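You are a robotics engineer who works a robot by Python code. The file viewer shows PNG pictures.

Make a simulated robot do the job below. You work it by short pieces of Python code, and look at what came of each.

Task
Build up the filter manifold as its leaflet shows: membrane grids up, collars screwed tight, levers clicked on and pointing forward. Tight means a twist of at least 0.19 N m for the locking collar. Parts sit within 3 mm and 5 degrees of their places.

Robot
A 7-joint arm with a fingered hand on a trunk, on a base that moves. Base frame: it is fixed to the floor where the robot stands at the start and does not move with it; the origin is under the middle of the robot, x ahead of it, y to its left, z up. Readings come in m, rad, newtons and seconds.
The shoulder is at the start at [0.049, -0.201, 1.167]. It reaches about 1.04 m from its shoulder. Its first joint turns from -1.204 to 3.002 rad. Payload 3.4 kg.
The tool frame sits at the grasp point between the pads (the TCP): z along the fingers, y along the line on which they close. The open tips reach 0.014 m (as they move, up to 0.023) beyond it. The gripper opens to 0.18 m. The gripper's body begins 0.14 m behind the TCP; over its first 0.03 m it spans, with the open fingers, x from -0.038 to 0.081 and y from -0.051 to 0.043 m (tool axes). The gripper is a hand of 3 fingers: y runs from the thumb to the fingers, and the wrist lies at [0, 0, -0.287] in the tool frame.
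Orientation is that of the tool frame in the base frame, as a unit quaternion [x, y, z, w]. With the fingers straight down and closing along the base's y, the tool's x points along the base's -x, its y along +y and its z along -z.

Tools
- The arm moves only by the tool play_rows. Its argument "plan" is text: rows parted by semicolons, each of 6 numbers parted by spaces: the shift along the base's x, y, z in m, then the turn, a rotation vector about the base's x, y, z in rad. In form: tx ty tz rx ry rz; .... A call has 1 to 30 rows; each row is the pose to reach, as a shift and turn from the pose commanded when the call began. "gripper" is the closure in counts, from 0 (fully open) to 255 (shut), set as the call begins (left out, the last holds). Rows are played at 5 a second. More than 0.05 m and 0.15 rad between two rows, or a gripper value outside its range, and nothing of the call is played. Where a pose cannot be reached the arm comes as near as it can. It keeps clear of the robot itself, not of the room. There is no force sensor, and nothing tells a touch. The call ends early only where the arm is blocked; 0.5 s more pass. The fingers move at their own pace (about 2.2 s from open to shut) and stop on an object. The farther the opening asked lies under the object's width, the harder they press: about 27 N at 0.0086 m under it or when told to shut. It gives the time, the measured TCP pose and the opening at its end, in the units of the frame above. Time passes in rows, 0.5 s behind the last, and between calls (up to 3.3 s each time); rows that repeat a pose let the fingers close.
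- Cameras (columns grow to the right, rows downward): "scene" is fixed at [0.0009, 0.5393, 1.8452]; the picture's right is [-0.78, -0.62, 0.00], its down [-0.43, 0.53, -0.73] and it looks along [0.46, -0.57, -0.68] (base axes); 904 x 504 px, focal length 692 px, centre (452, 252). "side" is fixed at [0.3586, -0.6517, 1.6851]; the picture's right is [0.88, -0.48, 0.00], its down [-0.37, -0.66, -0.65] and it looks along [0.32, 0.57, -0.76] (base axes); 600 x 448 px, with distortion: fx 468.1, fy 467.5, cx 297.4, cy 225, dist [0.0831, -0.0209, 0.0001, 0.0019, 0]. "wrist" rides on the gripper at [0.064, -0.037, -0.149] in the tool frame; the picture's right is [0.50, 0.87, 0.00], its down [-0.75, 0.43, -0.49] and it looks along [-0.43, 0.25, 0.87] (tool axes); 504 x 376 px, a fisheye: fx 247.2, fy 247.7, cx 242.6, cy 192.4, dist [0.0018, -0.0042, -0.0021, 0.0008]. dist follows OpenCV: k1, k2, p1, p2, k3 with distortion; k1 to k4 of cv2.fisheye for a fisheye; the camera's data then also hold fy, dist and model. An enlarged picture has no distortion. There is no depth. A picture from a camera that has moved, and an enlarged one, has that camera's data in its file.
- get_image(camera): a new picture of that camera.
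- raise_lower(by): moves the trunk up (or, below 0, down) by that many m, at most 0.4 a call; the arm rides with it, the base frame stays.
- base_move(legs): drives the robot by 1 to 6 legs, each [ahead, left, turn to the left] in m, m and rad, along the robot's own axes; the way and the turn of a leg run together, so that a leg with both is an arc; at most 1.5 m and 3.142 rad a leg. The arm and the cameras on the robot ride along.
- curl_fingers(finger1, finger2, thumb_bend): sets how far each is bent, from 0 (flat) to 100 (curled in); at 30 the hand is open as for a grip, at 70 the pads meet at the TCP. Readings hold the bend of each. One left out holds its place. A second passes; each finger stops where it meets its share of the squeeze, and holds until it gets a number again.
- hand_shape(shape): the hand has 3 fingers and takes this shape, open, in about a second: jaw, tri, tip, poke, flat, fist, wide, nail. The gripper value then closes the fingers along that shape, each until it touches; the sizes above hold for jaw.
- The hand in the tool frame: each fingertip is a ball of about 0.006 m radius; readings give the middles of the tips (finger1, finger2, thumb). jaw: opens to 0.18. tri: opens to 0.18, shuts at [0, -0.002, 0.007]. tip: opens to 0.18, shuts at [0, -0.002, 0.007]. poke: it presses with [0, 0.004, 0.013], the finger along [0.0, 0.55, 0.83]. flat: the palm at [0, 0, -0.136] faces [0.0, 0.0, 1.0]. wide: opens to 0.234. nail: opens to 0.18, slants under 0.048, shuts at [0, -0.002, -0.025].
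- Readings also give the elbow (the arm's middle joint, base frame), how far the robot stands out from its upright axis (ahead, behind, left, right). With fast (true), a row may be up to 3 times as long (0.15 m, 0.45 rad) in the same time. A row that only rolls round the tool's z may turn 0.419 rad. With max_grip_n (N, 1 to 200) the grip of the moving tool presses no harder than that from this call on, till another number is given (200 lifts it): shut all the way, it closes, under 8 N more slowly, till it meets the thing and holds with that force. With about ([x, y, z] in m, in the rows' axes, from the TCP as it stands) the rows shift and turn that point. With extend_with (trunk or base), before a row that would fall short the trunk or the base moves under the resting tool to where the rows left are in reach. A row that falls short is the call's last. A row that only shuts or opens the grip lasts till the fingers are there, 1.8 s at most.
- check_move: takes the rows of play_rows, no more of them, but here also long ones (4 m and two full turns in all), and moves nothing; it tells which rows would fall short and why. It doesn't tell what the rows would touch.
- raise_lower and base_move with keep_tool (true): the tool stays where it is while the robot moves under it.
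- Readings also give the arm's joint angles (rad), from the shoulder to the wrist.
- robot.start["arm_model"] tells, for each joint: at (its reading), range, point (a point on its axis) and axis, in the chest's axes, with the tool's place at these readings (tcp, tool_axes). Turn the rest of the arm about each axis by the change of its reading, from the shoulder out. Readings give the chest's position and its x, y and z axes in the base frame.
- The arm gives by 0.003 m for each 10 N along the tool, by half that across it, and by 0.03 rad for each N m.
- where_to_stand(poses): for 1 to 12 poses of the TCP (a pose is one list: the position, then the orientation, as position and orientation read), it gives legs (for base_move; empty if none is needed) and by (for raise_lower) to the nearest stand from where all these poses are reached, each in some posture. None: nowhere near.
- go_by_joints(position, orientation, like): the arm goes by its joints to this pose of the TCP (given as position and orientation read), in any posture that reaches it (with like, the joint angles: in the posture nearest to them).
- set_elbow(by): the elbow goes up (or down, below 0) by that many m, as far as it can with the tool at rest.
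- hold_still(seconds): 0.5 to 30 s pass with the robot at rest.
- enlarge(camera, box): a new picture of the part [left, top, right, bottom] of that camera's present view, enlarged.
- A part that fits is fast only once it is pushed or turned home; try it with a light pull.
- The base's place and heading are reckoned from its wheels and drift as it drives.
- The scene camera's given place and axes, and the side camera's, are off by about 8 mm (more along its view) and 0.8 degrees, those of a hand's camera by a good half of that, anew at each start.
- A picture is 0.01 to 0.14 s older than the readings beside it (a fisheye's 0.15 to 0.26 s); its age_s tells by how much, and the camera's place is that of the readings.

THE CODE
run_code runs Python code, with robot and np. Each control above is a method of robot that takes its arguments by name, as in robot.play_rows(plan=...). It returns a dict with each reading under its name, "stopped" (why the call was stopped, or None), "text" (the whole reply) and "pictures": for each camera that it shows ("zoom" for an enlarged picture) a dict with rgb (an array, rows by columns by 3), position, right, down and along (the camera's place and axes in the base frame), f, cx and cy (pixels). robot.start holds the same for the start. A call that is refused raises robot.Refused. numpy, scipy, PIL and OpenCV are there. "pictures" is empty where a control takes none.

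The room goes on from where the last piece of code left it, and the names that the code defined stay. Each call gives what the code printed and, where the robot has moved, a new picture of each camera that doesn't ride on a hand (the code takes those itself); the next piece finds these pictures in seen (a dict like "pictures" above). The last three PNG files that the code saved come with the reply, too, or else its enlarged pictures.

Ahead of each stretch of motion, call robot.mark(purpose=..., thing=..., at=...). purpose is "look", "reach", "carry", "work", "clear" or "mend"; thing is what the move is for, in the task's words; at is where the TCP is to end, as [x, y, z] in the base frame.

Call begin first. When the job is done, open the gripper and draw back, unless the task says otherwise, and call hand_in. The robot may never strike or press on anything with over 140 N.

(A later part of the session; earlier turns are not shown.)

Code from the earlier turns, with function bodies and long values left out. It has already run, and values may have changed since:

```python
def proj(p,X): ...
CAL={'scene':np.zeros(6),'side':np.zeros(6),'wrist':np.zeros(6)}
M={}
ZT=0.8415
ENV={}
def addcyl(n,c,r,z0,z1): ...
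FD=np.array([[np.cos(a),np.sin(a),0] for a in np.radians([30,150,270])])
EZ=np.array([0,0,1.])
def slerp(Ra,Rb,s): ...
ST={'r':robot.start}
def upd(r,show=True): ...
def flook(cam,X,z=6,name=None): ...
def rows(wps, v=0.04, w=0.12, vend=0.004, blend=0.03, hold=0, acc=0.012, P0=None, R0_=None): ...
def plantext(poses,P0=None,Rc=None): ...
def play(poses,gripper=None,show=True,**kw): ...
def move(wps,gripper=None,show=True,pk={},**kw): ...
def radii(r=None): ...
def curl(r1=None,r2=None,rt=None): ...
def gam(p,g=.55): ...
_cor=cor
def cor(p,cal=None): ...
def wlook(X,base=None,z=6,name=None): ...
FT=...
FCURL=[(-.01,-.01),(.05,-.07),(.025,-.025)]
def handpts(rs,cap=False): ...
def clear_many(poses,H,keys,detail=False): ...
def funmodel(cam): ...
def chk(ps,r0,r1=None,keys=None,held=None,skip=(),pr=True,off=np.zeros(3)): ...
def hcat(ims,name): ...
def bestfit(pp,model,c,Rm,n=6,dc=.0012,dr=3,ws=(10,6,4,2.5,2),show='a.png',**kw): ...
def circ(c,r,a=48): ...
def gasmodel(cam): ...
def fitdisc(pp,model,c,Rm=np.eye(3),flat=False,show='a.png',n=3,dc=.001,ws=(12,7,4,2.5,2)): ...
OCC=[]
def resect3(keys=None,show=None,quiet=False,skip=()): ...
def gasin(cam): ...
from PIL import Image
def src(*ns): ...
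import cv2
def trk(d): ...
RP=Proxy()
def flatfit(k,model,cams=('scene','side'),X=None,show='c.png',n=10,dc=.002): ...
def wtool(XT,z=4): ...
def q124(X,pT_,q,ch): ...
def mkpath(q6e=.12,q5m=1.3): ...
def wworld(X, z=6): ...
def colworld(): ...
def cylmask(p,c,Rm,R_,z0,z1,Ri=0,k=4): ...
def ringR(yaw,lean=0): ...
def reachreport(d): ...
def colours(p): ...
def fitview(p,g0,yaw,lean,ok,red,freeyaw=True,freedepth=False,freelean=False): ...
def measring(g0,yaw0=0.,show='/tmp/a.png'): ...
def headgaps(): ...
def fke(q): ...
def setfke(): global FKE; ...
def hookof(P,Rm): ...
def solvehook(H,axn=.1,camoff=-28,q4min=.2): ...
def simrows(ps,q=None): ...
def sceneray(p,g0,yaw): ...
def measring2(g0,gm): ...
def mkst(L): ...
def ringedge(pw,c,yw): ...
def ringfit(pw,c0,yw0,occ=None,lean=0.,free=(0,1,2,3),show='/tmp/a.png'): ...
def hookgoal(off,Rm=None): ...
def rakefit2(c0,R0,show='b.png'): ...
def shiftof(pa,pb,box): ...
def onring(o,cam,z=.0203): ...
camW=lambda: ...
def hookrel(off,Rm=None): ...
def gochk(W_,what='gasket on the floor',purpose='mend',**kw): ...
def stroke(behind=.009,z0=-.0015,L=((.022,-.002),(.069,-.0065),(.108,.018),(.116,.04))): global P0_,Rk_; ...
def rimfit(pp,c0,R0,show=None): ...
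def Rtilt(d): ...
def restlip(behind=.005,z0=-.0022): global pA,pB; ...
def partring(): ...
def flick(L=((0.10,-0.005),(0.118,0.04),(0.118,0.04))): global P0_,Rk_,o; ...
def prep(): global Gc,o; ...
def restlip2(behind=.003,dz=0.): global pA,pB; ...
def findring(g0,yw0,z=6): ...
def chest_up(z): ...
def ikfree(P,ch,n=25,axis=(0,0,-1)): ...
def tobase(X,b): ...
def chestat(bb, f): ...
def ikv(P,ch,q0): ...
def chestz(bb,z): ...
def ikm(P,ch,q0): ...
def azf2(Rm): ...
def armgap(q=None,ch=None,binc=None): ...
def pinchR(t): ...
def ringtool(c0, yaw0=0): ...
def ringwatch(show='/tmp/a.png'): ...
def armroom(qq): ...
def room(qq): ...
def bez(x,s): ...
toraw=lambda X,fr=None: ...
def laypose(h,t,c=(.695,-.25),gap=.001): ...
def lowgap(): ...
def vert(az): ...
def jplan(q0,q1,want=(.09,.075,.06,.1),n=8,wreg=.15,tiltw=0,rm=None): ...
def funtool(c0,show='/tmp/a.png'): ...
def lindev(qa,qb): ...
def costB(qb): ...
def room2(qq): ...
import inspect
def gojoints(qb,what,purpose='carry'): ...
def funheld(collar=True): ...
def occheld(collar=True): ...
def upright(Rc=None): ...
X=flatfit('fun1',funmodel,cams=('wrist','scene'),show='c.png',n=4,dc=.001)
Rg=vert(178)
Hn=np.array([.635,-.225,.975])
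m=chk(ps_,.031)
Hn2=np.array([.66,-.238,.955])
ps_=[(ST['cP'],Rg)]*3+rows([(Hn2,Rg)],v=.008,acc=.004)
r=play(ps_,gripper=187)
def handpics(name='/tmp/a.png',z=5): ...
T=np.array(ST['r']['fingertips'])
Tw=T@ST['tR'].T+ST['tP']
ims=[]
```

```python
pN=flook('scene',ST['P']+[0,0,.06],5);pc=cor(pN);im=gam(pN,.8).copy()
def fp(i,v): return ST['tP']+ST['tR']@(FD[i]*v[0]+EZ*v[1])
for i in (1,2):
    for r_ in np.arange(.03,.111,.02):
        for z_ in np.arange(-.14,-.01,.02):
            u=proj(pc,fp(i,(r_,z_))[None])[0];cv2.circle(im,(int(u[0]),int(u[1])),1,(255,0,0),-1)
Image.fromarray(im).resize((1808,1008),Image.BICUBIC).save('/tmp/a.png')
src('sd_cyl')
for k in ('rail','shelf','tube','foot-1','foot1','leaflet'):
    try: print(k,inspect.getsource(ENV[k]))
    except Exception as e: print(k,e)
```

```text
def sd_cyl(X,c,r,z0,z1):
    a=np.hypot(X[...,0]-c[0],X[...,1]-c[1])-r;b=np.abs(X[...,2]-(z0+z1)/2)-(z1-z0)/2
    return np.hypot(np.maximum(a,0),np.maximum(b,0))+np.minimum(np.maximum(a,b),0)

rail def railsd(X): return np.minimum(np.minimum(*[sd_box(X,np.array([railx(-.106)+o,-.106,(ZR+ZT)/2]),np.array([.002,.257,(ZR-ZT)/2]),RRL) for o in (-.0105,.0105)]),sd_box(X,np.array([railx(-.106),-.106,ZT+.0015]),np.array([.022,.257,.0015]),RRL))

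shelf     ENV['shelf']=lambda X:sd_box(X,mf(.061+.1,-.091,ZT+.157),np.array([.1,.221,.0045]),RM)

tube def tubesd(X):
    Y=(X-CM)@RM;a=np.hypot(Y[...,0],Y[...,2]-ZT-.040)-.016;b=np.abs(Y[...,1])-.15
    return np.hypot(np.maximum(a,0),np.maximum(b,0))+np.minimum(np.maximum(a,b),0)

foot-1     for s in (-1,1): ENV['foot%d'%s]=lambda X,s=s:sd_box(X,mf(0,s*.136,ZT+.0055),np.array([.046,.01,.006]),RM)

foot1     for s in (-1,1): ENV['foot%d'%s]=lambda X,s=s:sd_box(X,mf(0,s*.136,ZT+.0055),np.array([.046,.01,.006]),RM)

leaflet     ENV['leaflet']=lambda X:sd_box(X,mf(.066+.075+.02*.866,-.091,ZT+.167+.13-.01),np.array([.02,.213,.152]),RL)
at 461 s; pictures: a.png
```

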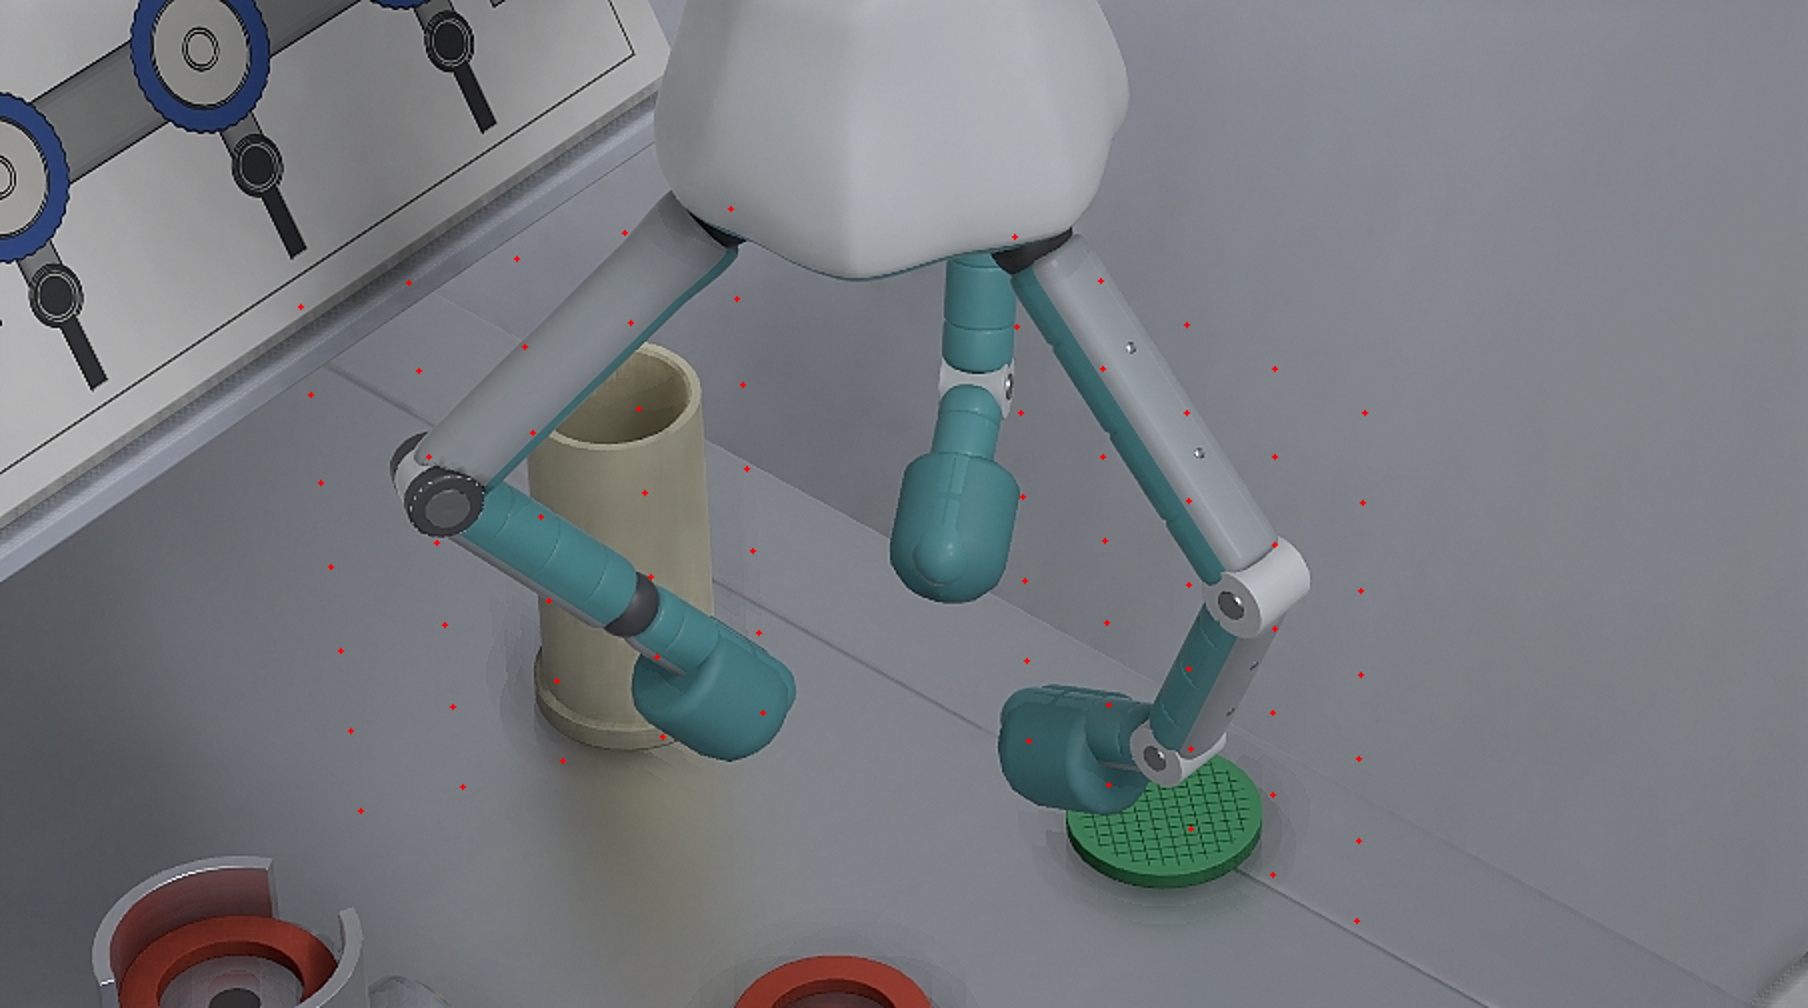

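```python
def nailpts(r=.030):
    P,R_,N=handpts([.03]*3);keep=[i for i,n in enumerate(N) if n[0]!='f'];P=list(P[keep]);R_=list(R_[keep]);N=[N[i] for i in keep];dr=r-.030
    for i in range(3):
        b_=np.array([.038,-.136]);k,d,t=([.0855,-.0876],[.067,-.039],[.030,-.025]) if i<2 else ([.089,-.093],[.0542,-.0545],[.030,-.0236])
        k=np.array(k)+[dr*.45,0];d=np.array(d)+[dr,0];t=np.array(t)+[dr,0]
        for A,B,n,rad,nm in ((b_,k,9,.0085,'a'),(k,d,7,.008,'b'),(d,t,6,.0075,'c')):
            for s in np.linspace(0,1,n): v=A+(B-A)*s;P.append(FD[i]*v[0]+EZ*v[1]);R_.append(rad);N.append('f%d%s'%(i,nm))
    return np.array(P),np.array(R_),N
HN=nailpts()
for k in ('gas3','sup3','green'):
    c=M[k][0];keys=[n for n in ENV if n not in (k,'table')];out=[]
    for az in range(90,331,10):
        out.append((az,)+clear_many([(np.array([c[0],c[1],ZT+.008-.025]),vert(az))],HN,keys,True)[0])
    print(k,' | '.join('%d %.0f %s %s'%o for o in out))
for S in 'LMR':
    c=M['cup'+S][0];keys=[n for n in ENV if n not in ('cup'+S,)]
    print(S,' | '.join('%d %.0f %s %s'%((az,)+clear_many([(c+[0,0,.010-.025],vert(az))],nailpts(.029),keys,True)[0]) for az in (170,174,178,182,186,298,58)))
```

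```text
gas3 90 6 fun2 f2a | 100 10 fun2 f2a | 110 20 foot-1 f1b | 120 20 green f0b | 130 14 green f0b | 140 12 green f0b | 150 10 shelf cam | 160 4 shelf cam | 170 1 shelf cam | 180 0 shelf cam | 190 2 shelf cam | 200 6 shelf cam | 210 9 fun2 f0a | 220 13 fun2 f0a | 230 22 fun2 f0a | 240 20 green f1b | 250 14 green f1b | 260 12 green f1b | 270 12 green f1b | 280 17 green f1b | 290 12 tube f0b | 300 4 tube f0b | 310 -2 tube f0b | 320 1 tube f0b | 330 9 fun2 f1a
sup3 90 1 lid2 f1c | 100 -3 lid2 f1b | 110 0 lid2 f1c | 120 5 lid2 f1b | 130 13 lid2 f1b | 140 16 gas3 f2c | 150 19 gas3 f2c | 160 17 rail f1b | 170 15 rail f1b | 180 15 rail f1b | 190 16 rail f1b | 200 17 lid2 f2c | 210 13 lid2 f2c | 220 12 lid2 f2c | 230 10 gas3 f0c | 240 7 gas3 f0c | 250 6 gas3 f0c | 260 7 gas3 f0c | 270 10 gas3 f0c | 280 17 gas3 f0c | 290 22 green f1b | 300 17 green f1b | 310 14 lid2 f0b | 320 5 lid2 f0b | 330 1 lid2 f0c
green 90 13 gas3 f1b | 100 17 gas3 f1b | 110 22 sup3 f1b | 120 17 sup3 f1b | 130 11 fun2 f2a | 140 10 fun2 f2a | 150 16 fun2 f2a | 160 29 fun2 f2a | 170 23 shelf cam | 180 14 shelf cam | 190 13 shelf cam | 200 17 shelf cam | 210 23 shelf cam | 220 31 shelf cam | 230 35 fun2 f0a | 240 23 fun2 f0a | 250 15 fun2 f0a | 260 13 fun2 f0a | 270 19 fun2 f0a | 280 30 fun2 f0a | 290 29 gas3 f0b | 300 20 gas3 f0b | 310 14 gas3 f0b | 320 12 gas3 f0b | 330 13 gas3 f0b
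L 170 19 leaflet cam | 174 18 shelf f0b | 178 13 shelf f0b | 182 8 shelf f0b | 186 4 shelf f0b | 298 13 shelf f1b | 58 15 shelf f2b
M 170 6 shelf f2b | 174 11 shelf f2b | 178 13 shelf f0b | 182 8 shelf f0b | 186 4 shelf f0b | 298 12 shelf f0b | 58 12 shelf f1b
R 170 6 shelf f2b | 174 11 shelf f2b | 178 13 shelf f0b | 182 8 shelf f0b | 186 4 shelf f0b | 298 12 shelf f0b | 58 12 shelf f1b
at 461 s; pictures: none, as the robot has not moved
```

```python
def chkH(ps,H,skip=(),held=None,pr=True):
    if held is not None: H=(np.r_[H[0],held[0]],np.r_[H[1],held[1]],H[2]+['held']*len(held[1]))
    out=clear_many(ps,H,[k for k in ENV if k not in skip],True)
    if pr: print(' | '.join('%.0f %s %s'%c for c in out))
    return min(out)
c=M['gas3'][0];Rn=vert(232);Pn=np.array([c[0],c[1],ZT+.022-.025])
ps_=rows([(np.array([.678,-.248,.905]),vert(226)),(Pn+[0,0,.025],Rn),(Pn,Rn)],v=.03,acc=.012,vend=.003,blend=.015);m=chkH(ps_,HN,skip=('gas3','table'))
if m[0]>8:
    RP.mark(purpose='reach',thing='gasket',at=[float(x) for x in Pn-[0,0,.013]]);play(ps_)
    resect3(show='r.png');pp=[wlook(c,z=4.5),flook('scene',c)];o=fitdisc(pp,gasmodel,c,flat=True,show='b.png');print('moved mm',((o[0]-c)*1000).round(1))
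    print('tips-disc',((np.array(ST['r']['fingertips'])@ST['tR'].T+ST['tP']-o[0])*1000).round(1),'TCP-disc',((ST['tP']-o[0])*1000).round(1))
```

```text
72 cupR f2b | 66 shelf f0a | 55 shelf f0a | 44 shelf f0a | 35 shelf f0a | 28 shelf f0a | 22 shelf f0a | 18 shelf f0a | 25 shelf f0a | 28 fun2 f0b | 25 fun2 f0a | 25 fun2 f0a
t 463.9 stop None P [ 0.6947 -0.2501  0.8479] open 0.0477 bend [63.0, 63.0, 48.0] q [1.98, 0.74, -2.13, 1.58, -1.34, 1.24, -1.22] | err mm [ 1.7 -1.1  1. ] deg [-0.02  0.11  0.02]
resect 0.73 ['fun2 32/48', 'lid1 29/48', 'sup3 42/48', 'green 48/48', 'lid2 7/23'] true-cmd mm [-0.7  0.5  2.9] deg [-0.12  0.04  0.15] true-read [-2.5  1.6  1.9]
c [ 0.6928 -0.2491  0.8544] yaw -0.0 tilt(axis xy deg) [0. 0.] (167, 0.98)
moved mm [-0.2 -0.1  0.4]
tips-disc [[ 28.9  -3.8  20.8]
 [-20.4 -23.1  20.3]
 [-11.6  28.9  19.9]] TCP-disc [-0.5  0.6 -4.6]
at 464 s; pictures: scene, side, r.png, b.png
```

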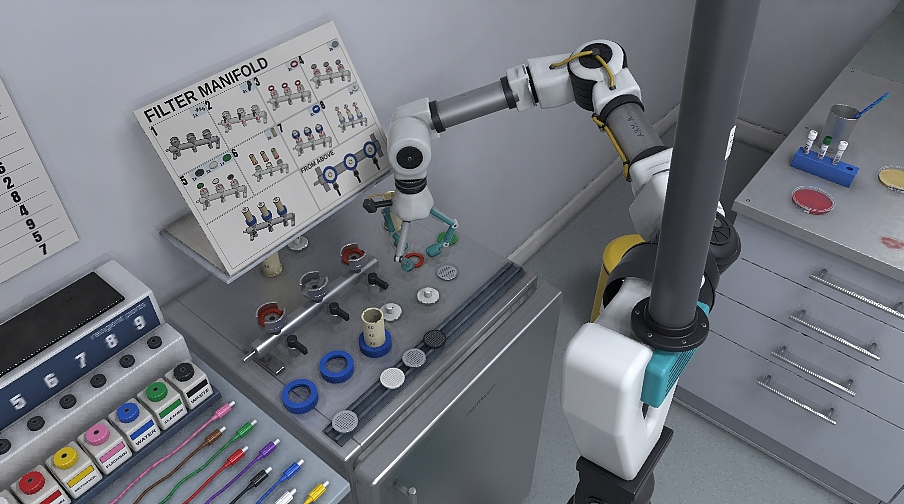

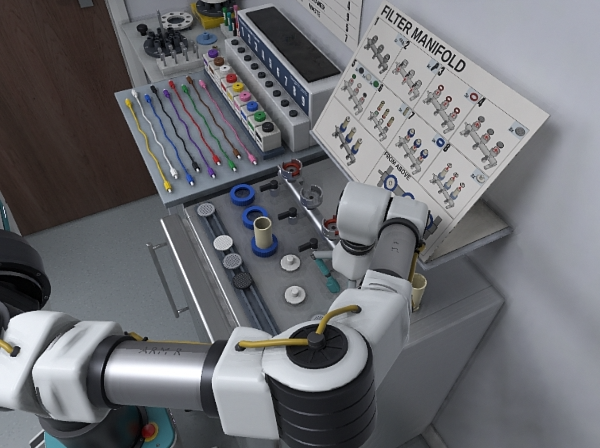

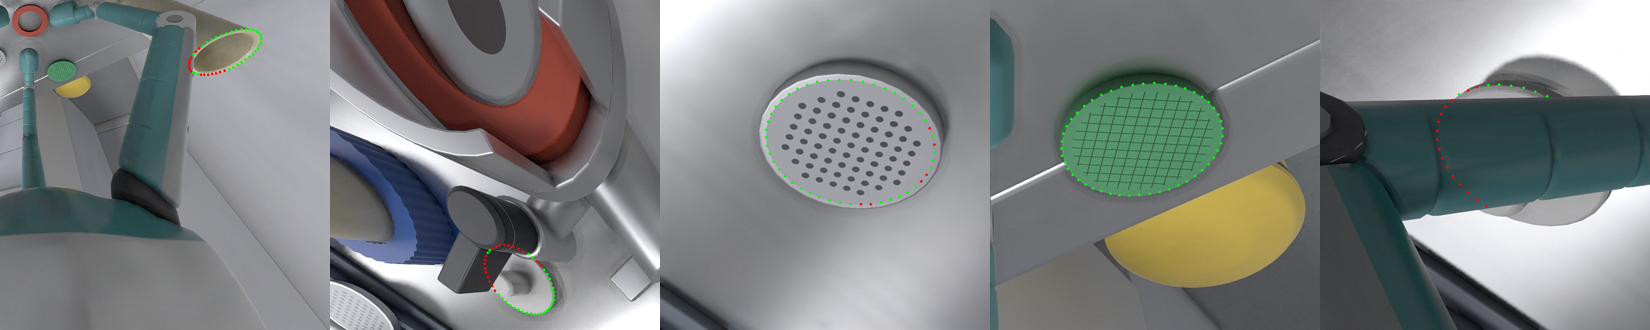

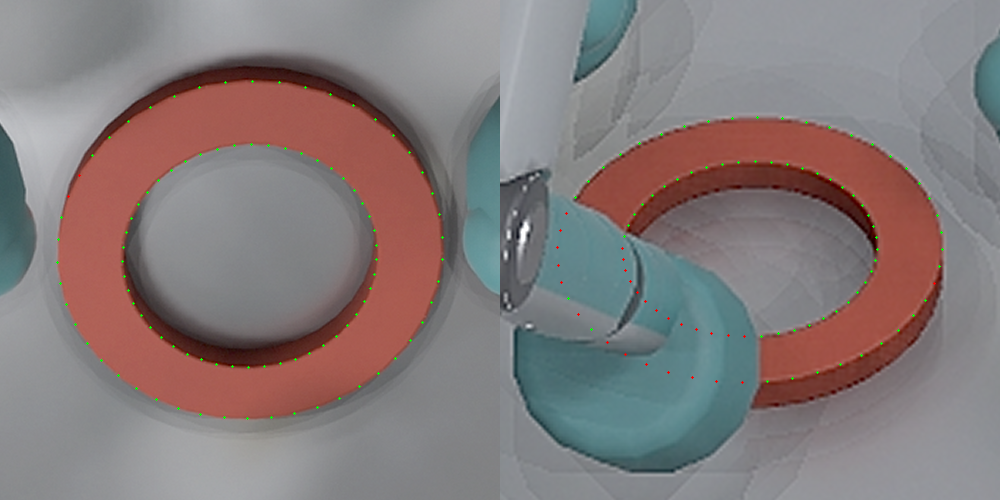

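```python
XTn=np.array([0,0,-.022]);pN0=wtool(XTn,2.4);pcN=_cor(pN0,CAL)
def fingershift(p1,p0=None):
    p0=pN0 if p0 is None else p0;out=[]
    m0,m1=[cv2.GaussianBlur(np.clip(((lambda a:(a[...,1]-a[...,0])/a.sum(2))(p['rgb'].astype(np.float32)+3)-.02)/.08,0,1),(0,0),1.2) for p in (p0,p1)]
    for i in range(3):
        u=proj(pcN,(FD[i]*.036+EZ*-.027)[None])[0].astype(int);sl=np.s_[max(u[1]-45,0):u[1]+45,max(u[0]-45,0):u[0]+45];W=np.eye(2,3,dtype=np.float32)
        try: _,W=cv2.findTransformECC(m0[sl],m1[sl],W,cv2.MOTION_TRANSLATION,(3,100,1e-6),None,3)
        except Exception: W[:,2]=99
        out.append(W[:,2].round(1).tolist())
    return out
def disctool(model,c0,R0=None,flat=True,show=None,z=4.5,n=2):
    R0=ST['cR'].T if R0 is None else R0
    o=bestfit([wtool(c0,z)],model,np.array(c0),R0,n=n,dc=.0007,dr=1e-4,ws=(10,6,4,2.5,2),rotprior=np.array([1e-4]*3 if flat else [.3,.3,1e-4]),show=show);return o
cT=ST['tR'].T@(o[0]-ST['tP']);RT=ST['tR'].T
for dz,dxy in ((-.0115,(.0007,-.0007)),(-.002,(0,0)),(-.002,(0,0)),(-.002,(0,0)),(-.002,(0,0))):
    d=np.array([*dxy,dz]);move([(ST['cP']+d,ST['cR'])],v=.005,acc=.004,vend=.002,show=False);cT=cT-RT@d
    o_=disctool(gasmodel,cT,RT);cT=o_[0];fs=fingershift(wtool(XTn,2.4))
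    print('t',ST['r']['t'],'disc top in tool',(cT*1000).round(1),o_[2],'tip centre over table %.1f'%((cT[2]+.0042+.025)*1000),fs,np.array(ST['r']['fingertips'])[:,2],ST['r']['opening'])
    if max(np.hypot(*f) for f in fs)>1.2: break
handpics()
```

```text
t 465.4 disc top in tool [ -0.3   0.3 -18.8] (95, 0.97) tip centre over table 10.4 [[-0.0, 0.10000000149011612], [-0.0, -0.5], [-0.0, -0.5]] [-0.0254 -0.0249 -0.0246] 0.0477
t 466.2 disc top in tool [  0.   -0.5 -21. ] (95, 0.97) tip centre over table 8.2 [[-0.20000000298023224, -0.10000000149011612], [-0.10000000149011612, -2.0], [-0.10000000149011612, -0.6000000238418579]] [-0.0254 -0.0249 -0.0246] 0.0477
at 466 s; pictures: scene, side, a.png
```

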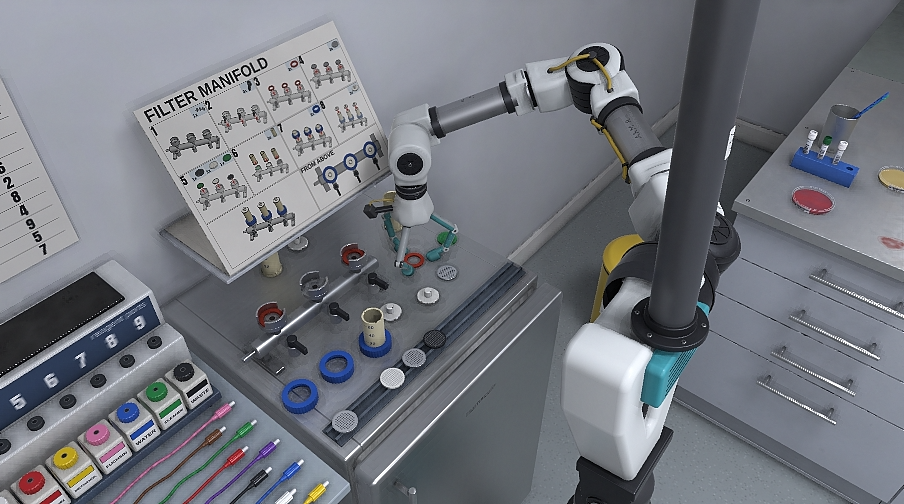

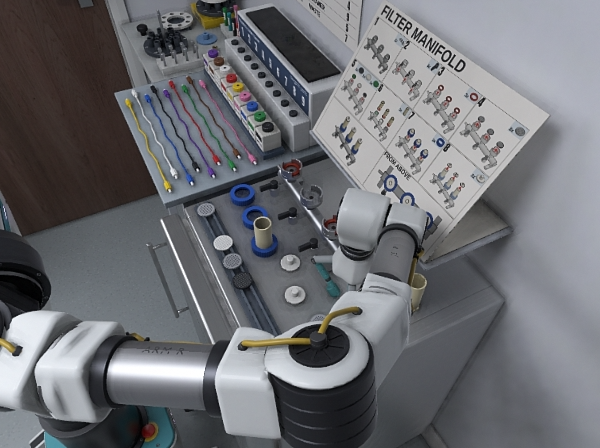

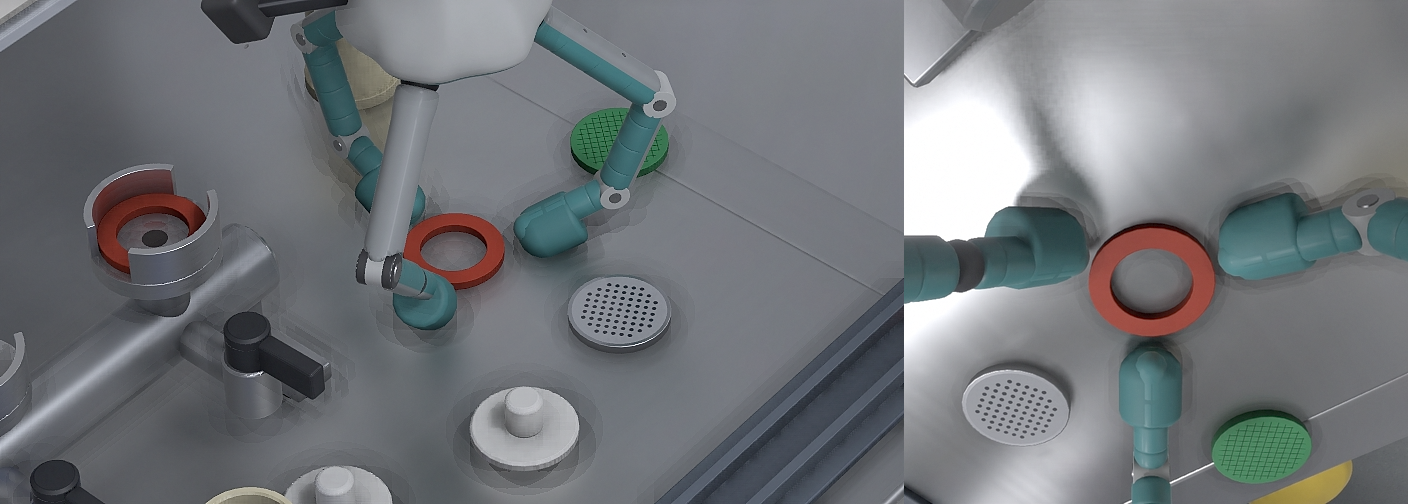

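```python
pN1=wtool(XTn,2.4);T0=np.array(ST['r']['fingertips'])
for dz in (-.0015,-.0015):
    d=np.array([0,0,dz]);move([(ST['cP']+d,ST['cR'])],v=.005,acc=.004,vend=.002,show=False);cT=cT-RT@d
    o_=disctool(gasmodel,cT,RT);cT=o_[0];pN2=wtool(XTn,2.4);fs=fingershift(pN2,pN1);dT=np.array(ST['r']['fingertips'])-T0
    print('t',ST['r']['t'],'disc top in tool',(cT*1000).round(1),'tip centre over table %.1f'%((cT[2]+.0042+.025)*1000),np.round(fs,1).tolist(),(dT*1000).round(1).tolist(),ST['r']['opening'],'read-cmd',((ST['P']-ST['cP'])*1000).round(1))
    if np.abs(dT).max()>.0005: break
a,b_=gam(pN1,.6),gam(pN2,.6)
Image.fromarray(np.hstack([b_,np.clip(128+(b_.astype(int)-a)*2,0,255).astype(np.uint8)])).resize((1600,800),Image.BICUBIC).save('/tmp/a.png')
```

```text
t 466.7 disc top in tool [  0.2   0.2 -21.8] tip centre over table 7.4 [[-0.0, 0.0], [-0.0, 0.6], [-0.1, -0.0]] [[0.0, 0.0, 0.0], [0.0, 0.0, 0.0], [0.0, 0.0, 0.0]] 0.0479 read-cmd [ 0.4 -0.7  0.8]
t 466.9 disc top in tool [ -0.    0.2 -22.6] tip centre over table 6.6 [[-0.0, 0.1], [0.1, 1.4], [0.1, 0.3]] [[0.0, 0.0, 0.0], [0.0, 0.0, 0.0], [0.0, 0.0, 0.0]] 0.0479 read-cmd [ 0.4 -0.8  2.2]
at 467 s; pictures: scene, side, a.png
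```

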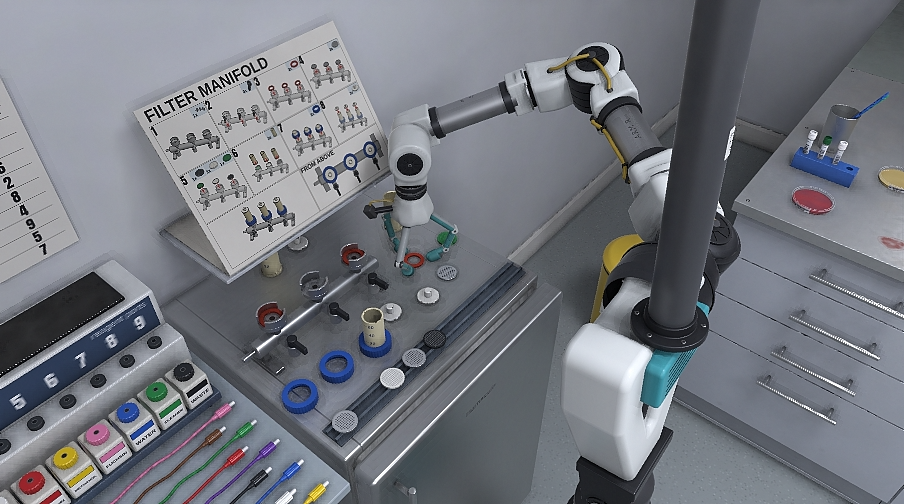

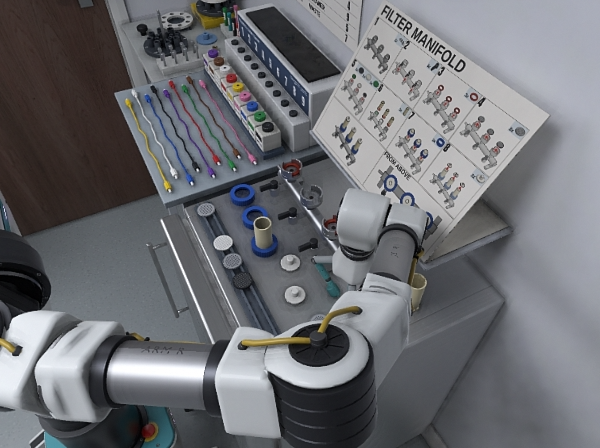

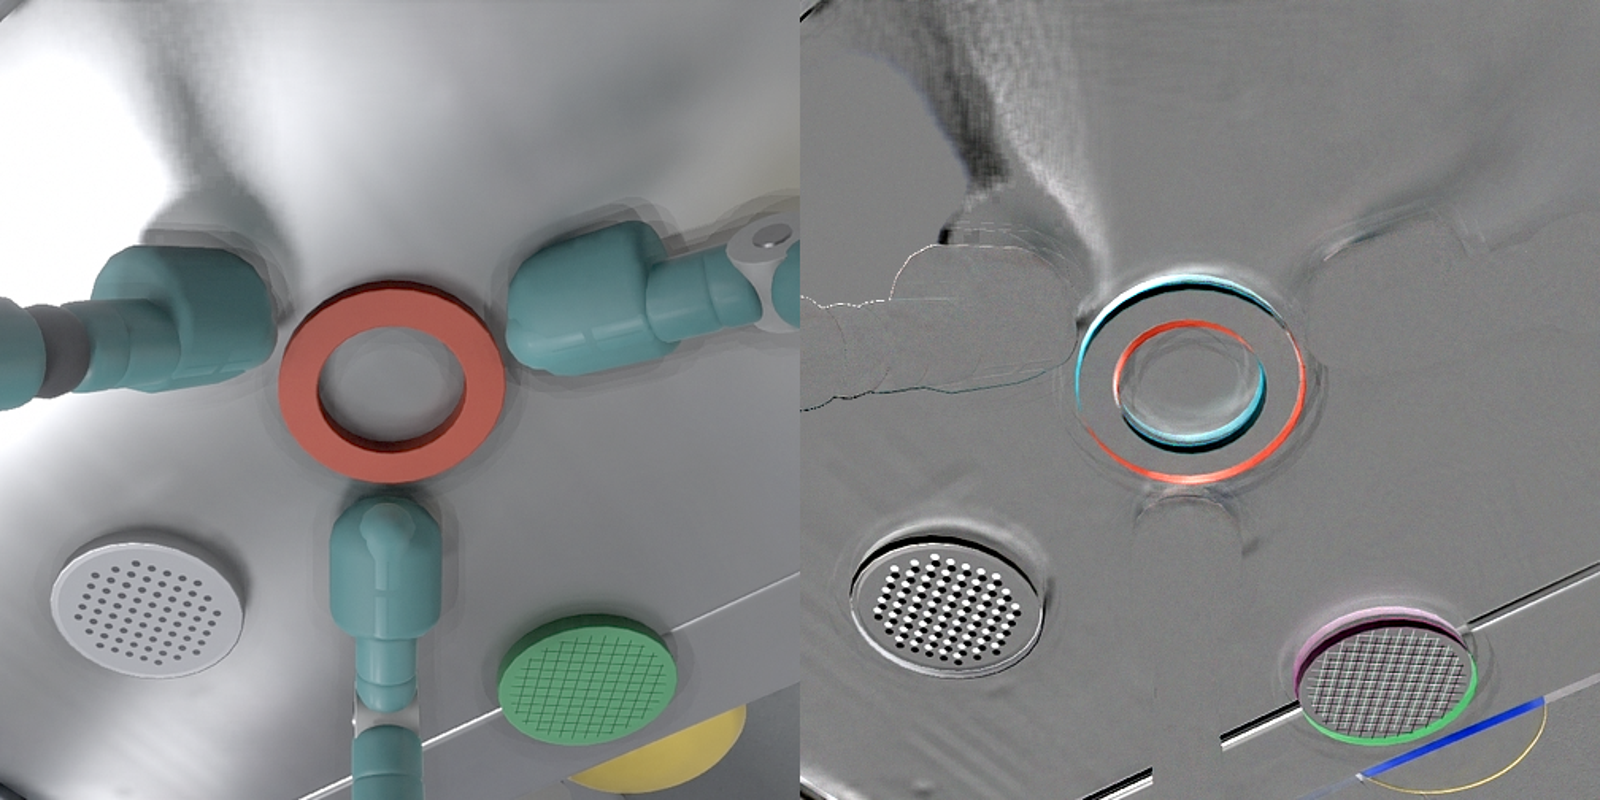

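```python
o_=disctool(gasmodel,cT,RT);cT=o_[0];pN3=wtool(XTn,2.4);print((cT*1000).round(1),'tip centre over table %.1f'%((cT[2]+.0042+.025)*1000),fingershift(pN3,pN1))
resect3();print(((ST['tP']-ST['cP'])*1000).round(1),'tips over table',((np.array(ST['r']['fingertips'])@ST['tR'].T+ST['tP'])[:,2]-ZT)*1000)
a,b_=gam(pN1,.6),gam(pN3,.6)
Image.fromarray(np.hstack([b_,np.clip(128+(b_.astype(int)-a)*2,0,255).astype(np.uint8)])).resize((1400,700),Image.BICUBIC).save('/tmp/a.png')
p=flook('scene',M['gas3'][0],14);Image.fromarray(gam(p,.7)).save('/tmp/b.png')
```

```text
[ -0.    0.2 -22.6] tip centre over table 6.6 [[0.0, 0.10000000149011612], [0.10000000149011612, 1.5], [0.10000000149011612, 0.30000001192092896]]
resect 0.59 ['lid1 27/48', 'sup3 26/48', 'green 47/48', 'lid2 1/26'] true-cmd mm [-0.9  0.7  1.5] deg [-0.15 -0.02  0.14] true-read [-1.3  1.6 -0.7]
[-0.9  0.7  1.5] tips over table [7.4373 6.9715 6.5349]
at 467 s; pictures: a.png, b.png
```

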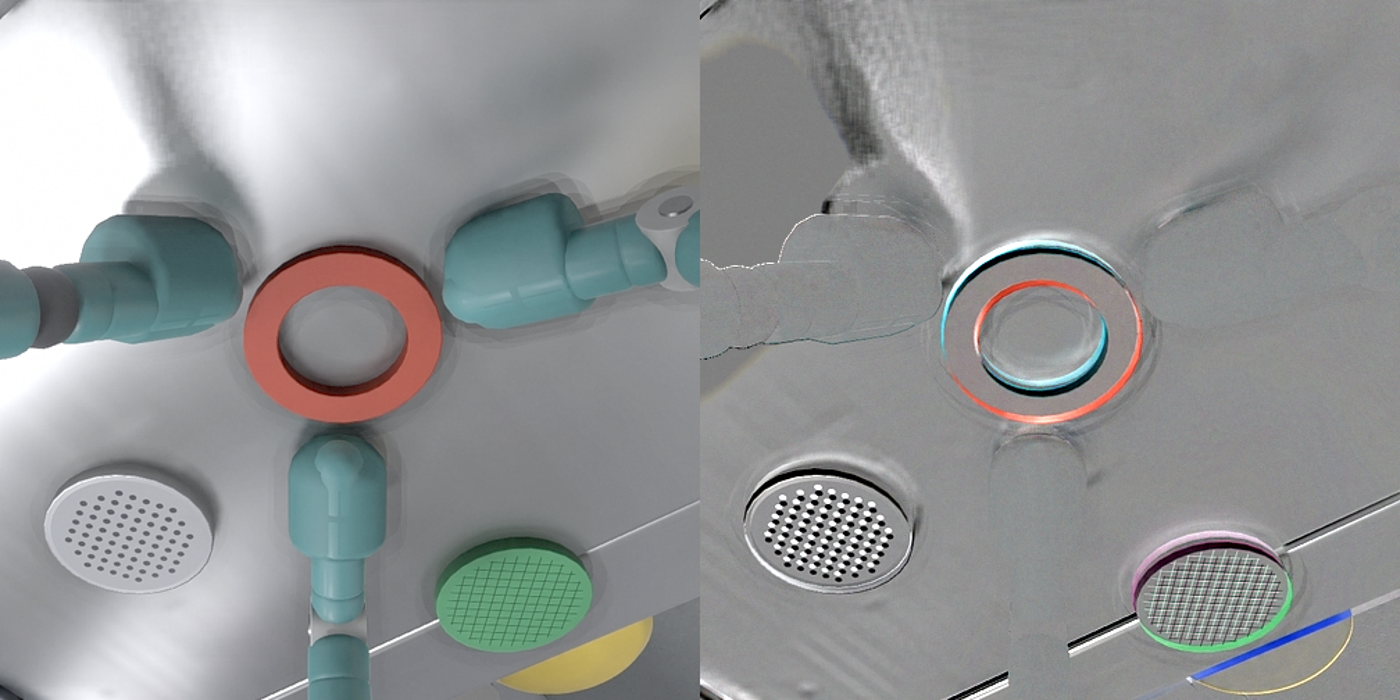

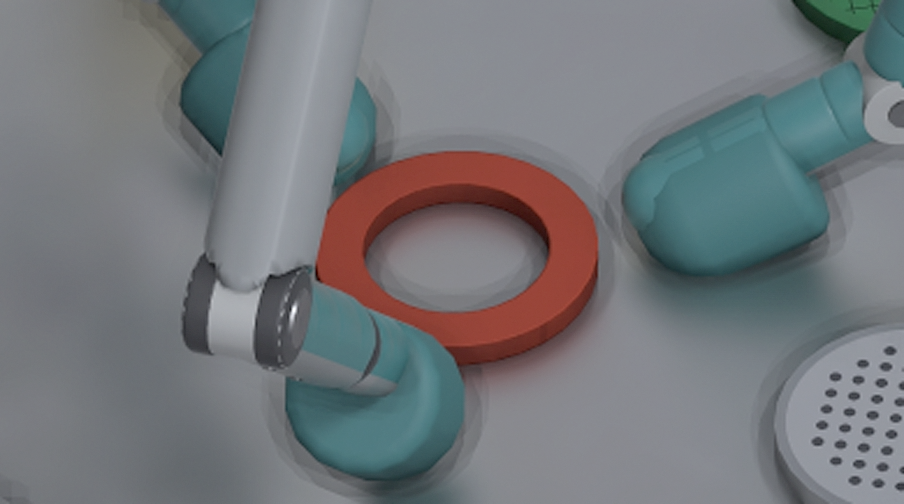

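```python
move([(ST['cP']+[0,0,-.0015],ST['cR'])],v=.005,acc=.004,vend=.002,hold=2)
pN4=wtool(XTn,2.4);print(fingershift(pN4,pN1),ST['r']['fingertips'])
o_=disctool(gasmodel,cT+[0,0,-.001],RT);cT=o_[0];print((cT*1000).round(1))
r=play([(ST['cP'],ST['cR'])]*5,gripper=255,max_grip_n=5);print(r['fingertips'],r['opening'],radii())
def discstate(model,c0,R0,show='b.png'):
    o=disctool(model,c0,R0,flat=False,show=show,n=3);T=np.array(ST['r']['fingertips']);L=(T-o[0])@o[1]
    print('t',ST['r']['t'],'disc in tool',(o[0]*1000).round(1),'tilt deg',np.degrees((ST['cR']@o[1])[:2,2]).round(1),o[2],'| tips over top',(L[:,2]*1000).round(1),'radius',(np.hypot(L[:,0],L[:,1])*1000).round(1),ST['r']['opening']);return o
o_=discstate(gasin,cT,RT);handpics(z=12)
```

```text
t 467.6 stop None P [ 0.693  -0.2518  0.8324] open 0.0479 bend [64.0, 63.0, 48.0] q [1.96, 0.74, -2.14, 1.57, -1.34, 1.21, -1.23] | err mm [-0.7 -2.1  3.5] deg [0.11 0.02 0.27]
[[-0.10000000149011612, 0.30000001192092896], [0.10000000149011612, 2.0999999046325684], [1.399999976158142, 1.7999999523162842]] [[0.0256, 0.0152, -0.0254], [-0.0274, 0.0145, -0.0249], [0.0004, -0.0303, -0.0246]]
[  0.3   0.2 -23.4]
t 468.8 stop None P [ 0.6933 -0.2522  0.8319] open 0.0384 bend [67.0, 68.0, 48.0] q [1.96, 0.74, -2.15, 1.57, -1.34, 1.21, -1.23] | err mm [-0.4 -2.5  3. ] deg [-0.13  0.09  0.02]
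[[0.0215, 0.0124, -0.0259], [-0.0213, 0.0115, -0.0266], [-0.0005, -0.0247, -0.0261]] 0.0384 (array([0.0248, 0.0242, 0.0247]), array([-0.0259, -0.0266, -0.0261]))
t 468.8 disc in tool [ -0.4  -0.5 -23.9] tilt deg [ 0.3 -0.4] (48, 1.0) | tips over top [2.2 2.8 2. ] radius [25.3 24.1 24.3] 0.0384
at 469 s; pictures: scene, side, b.png, a.png
```

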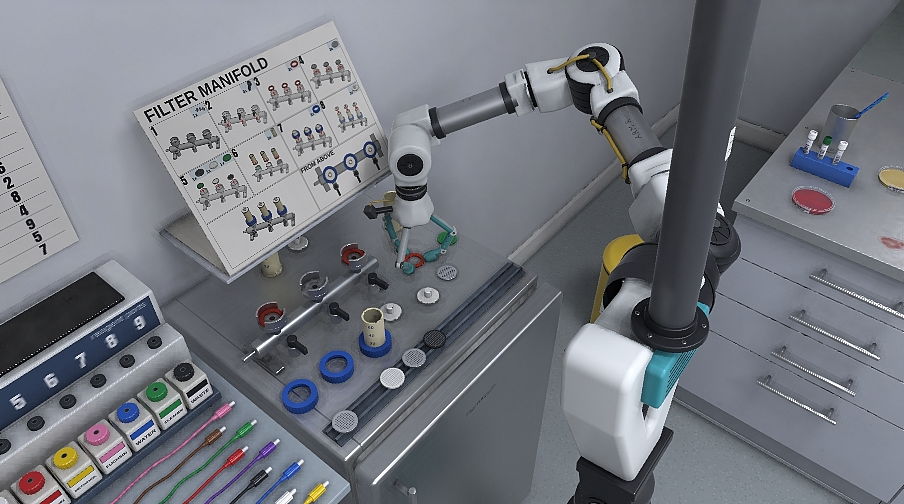

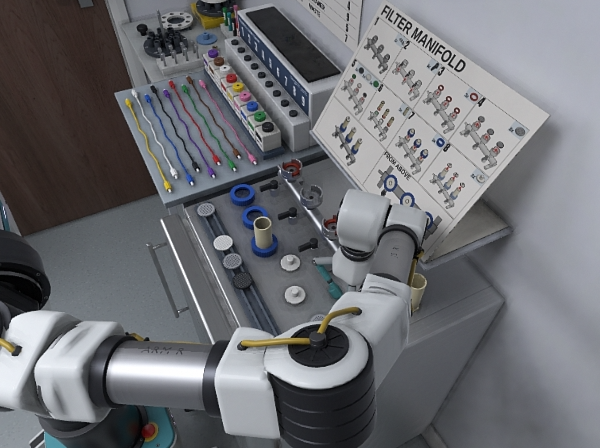

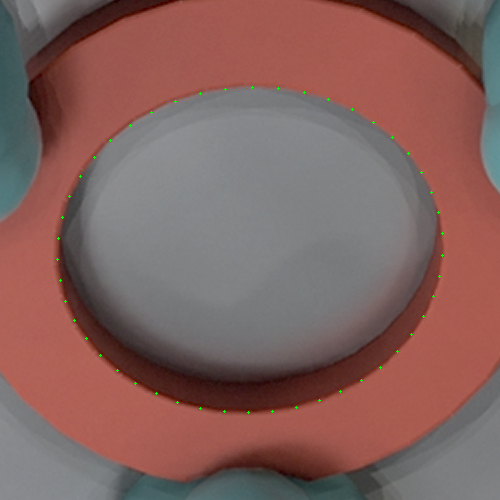

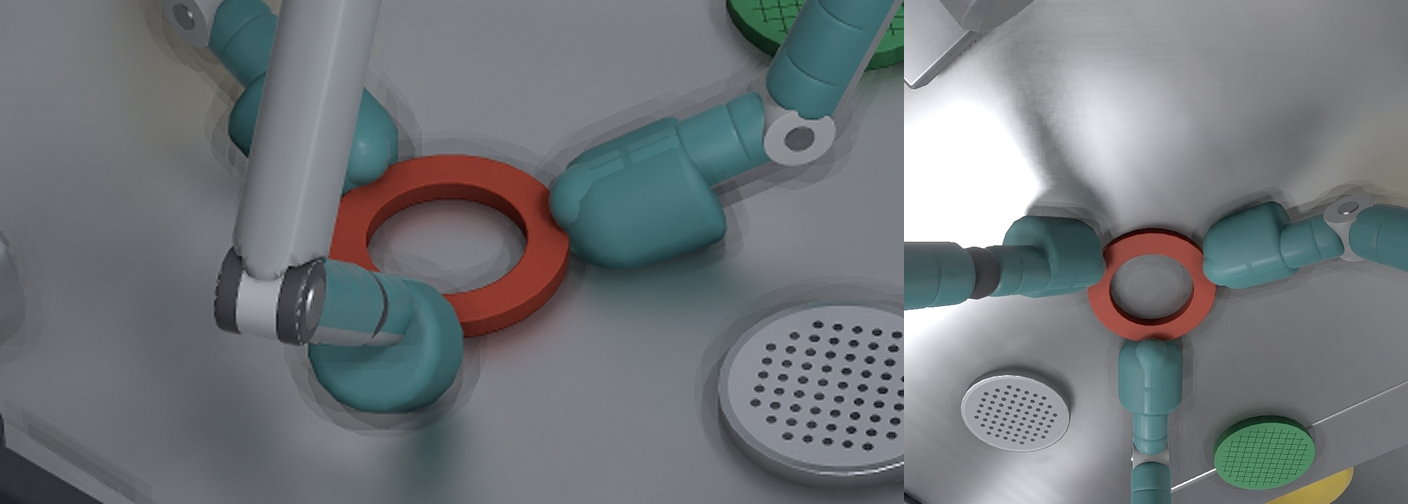

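```python
P0=ST['cP'].copy();R0_=ST['cR'].copy()
RP.mark(purpose='carry',thing='gasket into cup M',at=[float(v) for v in P0+[0,0,.02]])
play([(P0+[0,0,.004],R0_),(P0+[0,0,.012],R0_),(P0+[0,0,.02],R0_),(P0+[0,0,.02],R0_)])
o_=discstate(gasin,o_[0],o_[1])
handpics('/tmp/a.png',6)
```

```text
t 469.9 stop None P [ 0.6951 -0.2507  0.8493] open 0.0366 bend [67.0, 68.0, 48.0] q [1.99, 0.74, -2.13, 1.57, -1.33, 1.24, -1.23] | err mm [ 1.4 -1.   0.4] deg [-0.15  0.2   0.02]
t 469.9 disc in tool [ -0.5  -1.5 -22.2] tilt deg [-0.4  1. ] (48, 0.98) | tips over top [2.1 3.1 4. ] radius [25.1 23.2 22.4] 0.0366
at 470 s; pictures: scene, side, b.png, a.png
```

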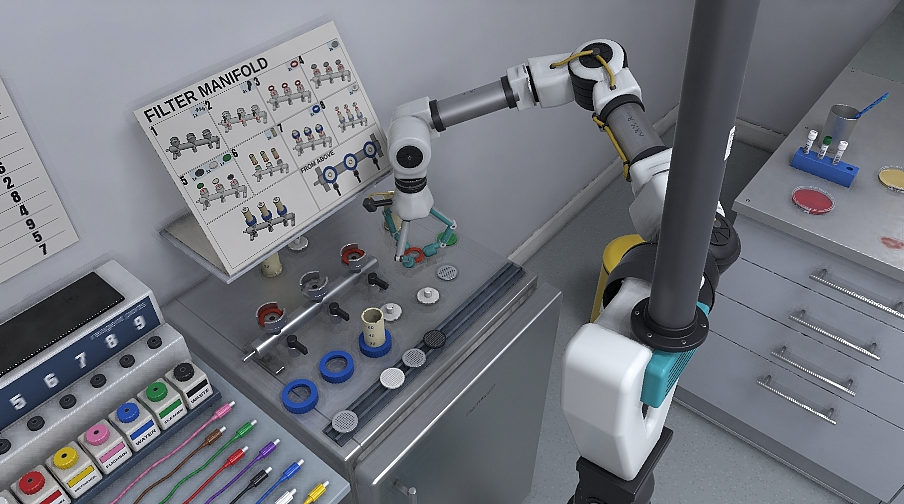

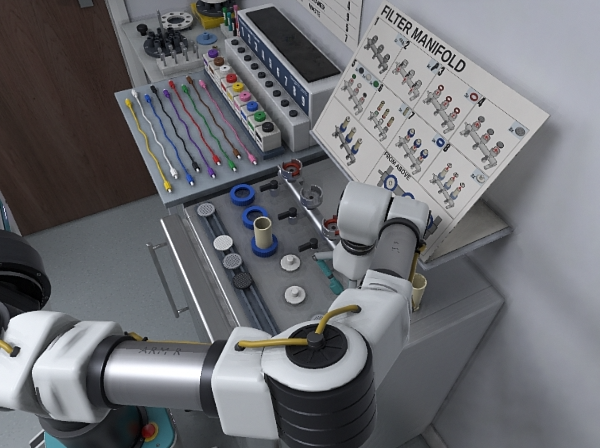

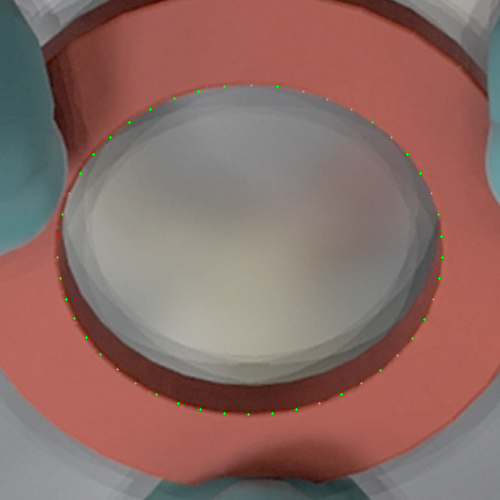

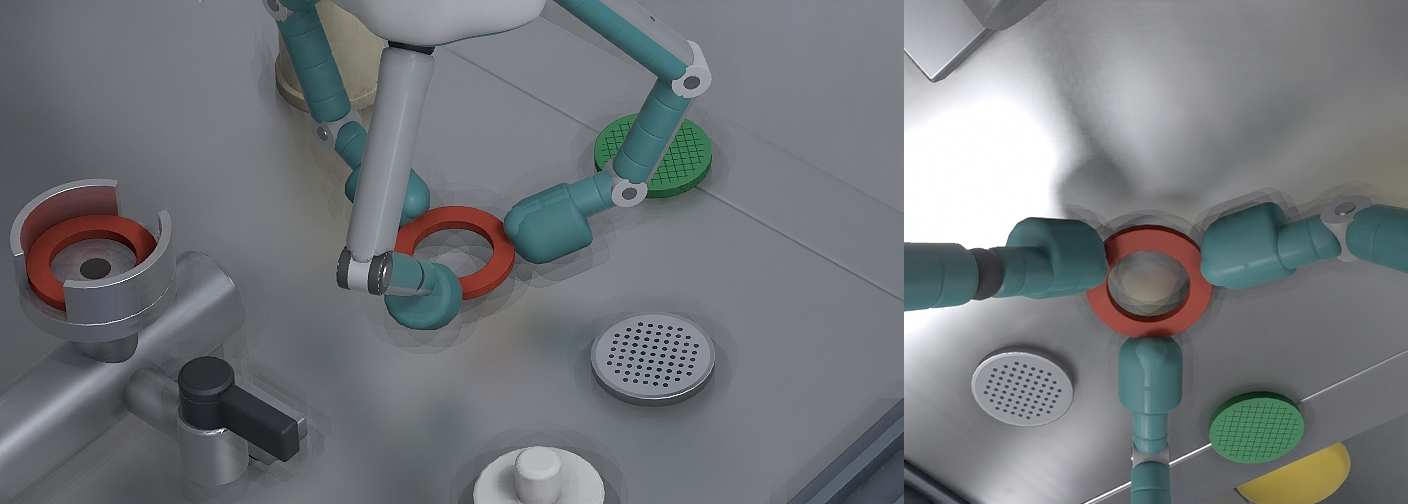

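```python
o_=discstate(gasin,o_[0],o_[1])
print(ST['r']['fingertips'])
OCC[:]=[]
resect3(skip=())
print(ST['tP'],ST['P'],ST['cP'])
c=ST['tP']+ST['tR']@o_[0];print('disc world',c,c[2]-ZT)
p=flook('scene',c,z=6);hcat([gam(p,.8),gam(flook('side',c,z=6),.8)],'/tmp/a.png')
```

```text
t 469.9 disc in tool [ -0.5  -1.5 -22.4] tilt deg [-0.4  0.9] (48, 0.98) | tips over top [2.  3.  3.8] radius [25.1 23.3 22.4] 0.0366
[[0.021, 0.0114, -0.0246], [-0.0196, 0.0117, -0.0256], [0.0005, -0.024, -0.0258]]
resect 0.37 ['fun2 16/48', 'lid1 33/48', 'sup3 11/48', 'green 16/48', 'lid2 4/27'] true-cmd mm [ 0.7 -0.7 -1.7] deg [-0.31 -0.52 -0.11] true-read [-0.7  0.4 -2.1]
[ 0.6944 -0.2503  0.8472] [ 0.6951 -0.2507  0.8493] [ 0.6937 -0.2497  0.8489]
disc world [ 0.6932 -0.249   0.8695] 0.019686506494401845
at 470 s; pictures: b.png, a.png
```

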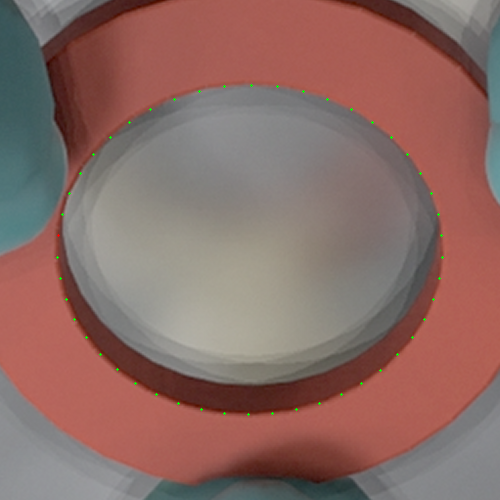

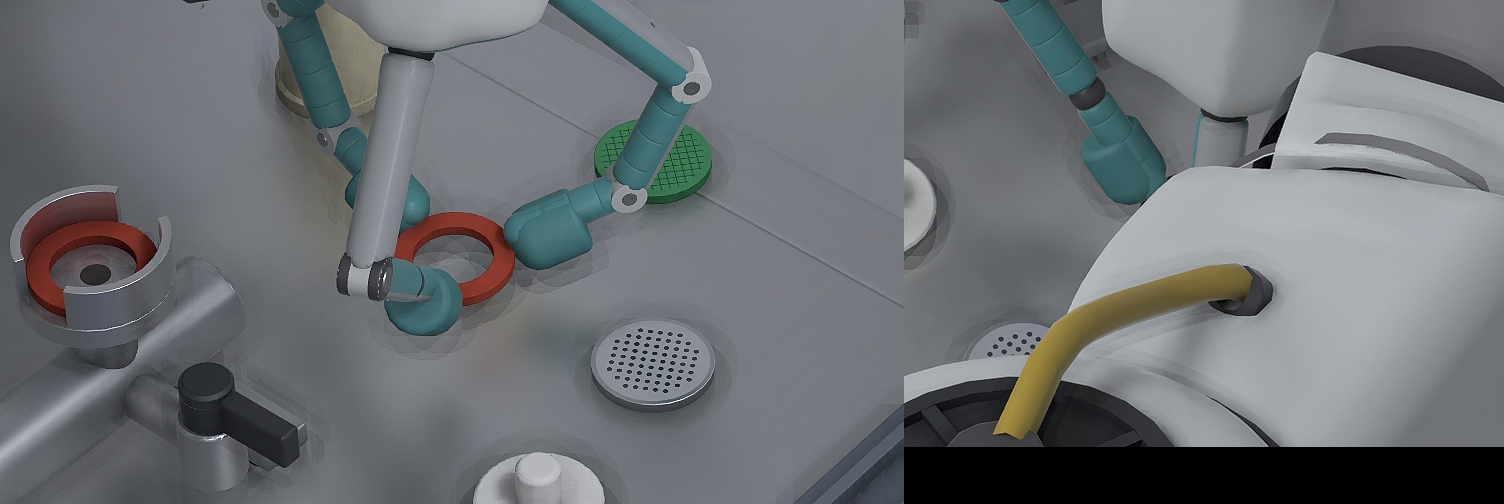

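```python
ENV.pop('gas3',None)
inh=(o_[0].copy(),o_[1].copy())
held=(np.r_[circ(inh[0]+[0,0,.002],.019,16),[inh[0]+[0,0,.002]]],np.ones(17)*.0022)
cup=M['cupM'][0]
Rt=vert(177)
# level the disc
Rt=upright(Rt)
Pt=cup+[0,0,.0042+.006]-Rt@inh[0]
print(Pt,azf2(Rt))
P0=ST['cP'];R0_=ST['cR']
off=np.array([.0008,-.001,0])
w=[(P0+[-.004,0,.03],R0_),(np.array([.685,-.20,.935]),slerp(R0_,Rt,.45)),(np.array([.705,-.10,.958]),Rt),(Pt-off+[-.003,-.012,.014],Rt),(Pt-off,Rt)]
ps_=rows(w,v=.028,acc=.008,hold=2)
print(len(ps_),chkH(ps_,nailpts(.0235),skip=('table',),held=held))
print(RP.check_move(plan=plantext(ps_))['text'])
```

```text
[ 0.7327 -0.02    0.9392] 176.9963278285713
28 fun2 f0a | 31 shelf f0a | 21 shelf f0a | 15 shelf f0a | 18 shelf f0a | 24 shelf f0a | 21 cupR f2c | 12 cupR f2c | 16 cupR f2c | 21 cupR f0c | 22 cupR f0c | 20 cupM f2c | 19 cupM f2c | 14 cupM f2c | 7 cupM f2c | 4 cupM f2c | 4 cupM f2c | 4 cupM f2c
18 (4.3, 'cupM', 'f2c')
every row is in reach
fingertips at the last pose, as now bent (base frame): [[0.732, -0.027, 0.965], [0.697, -0.006, 0.966], [0.733, 0.014, 0.966]]
at 470 s; pictures: scene, side
```

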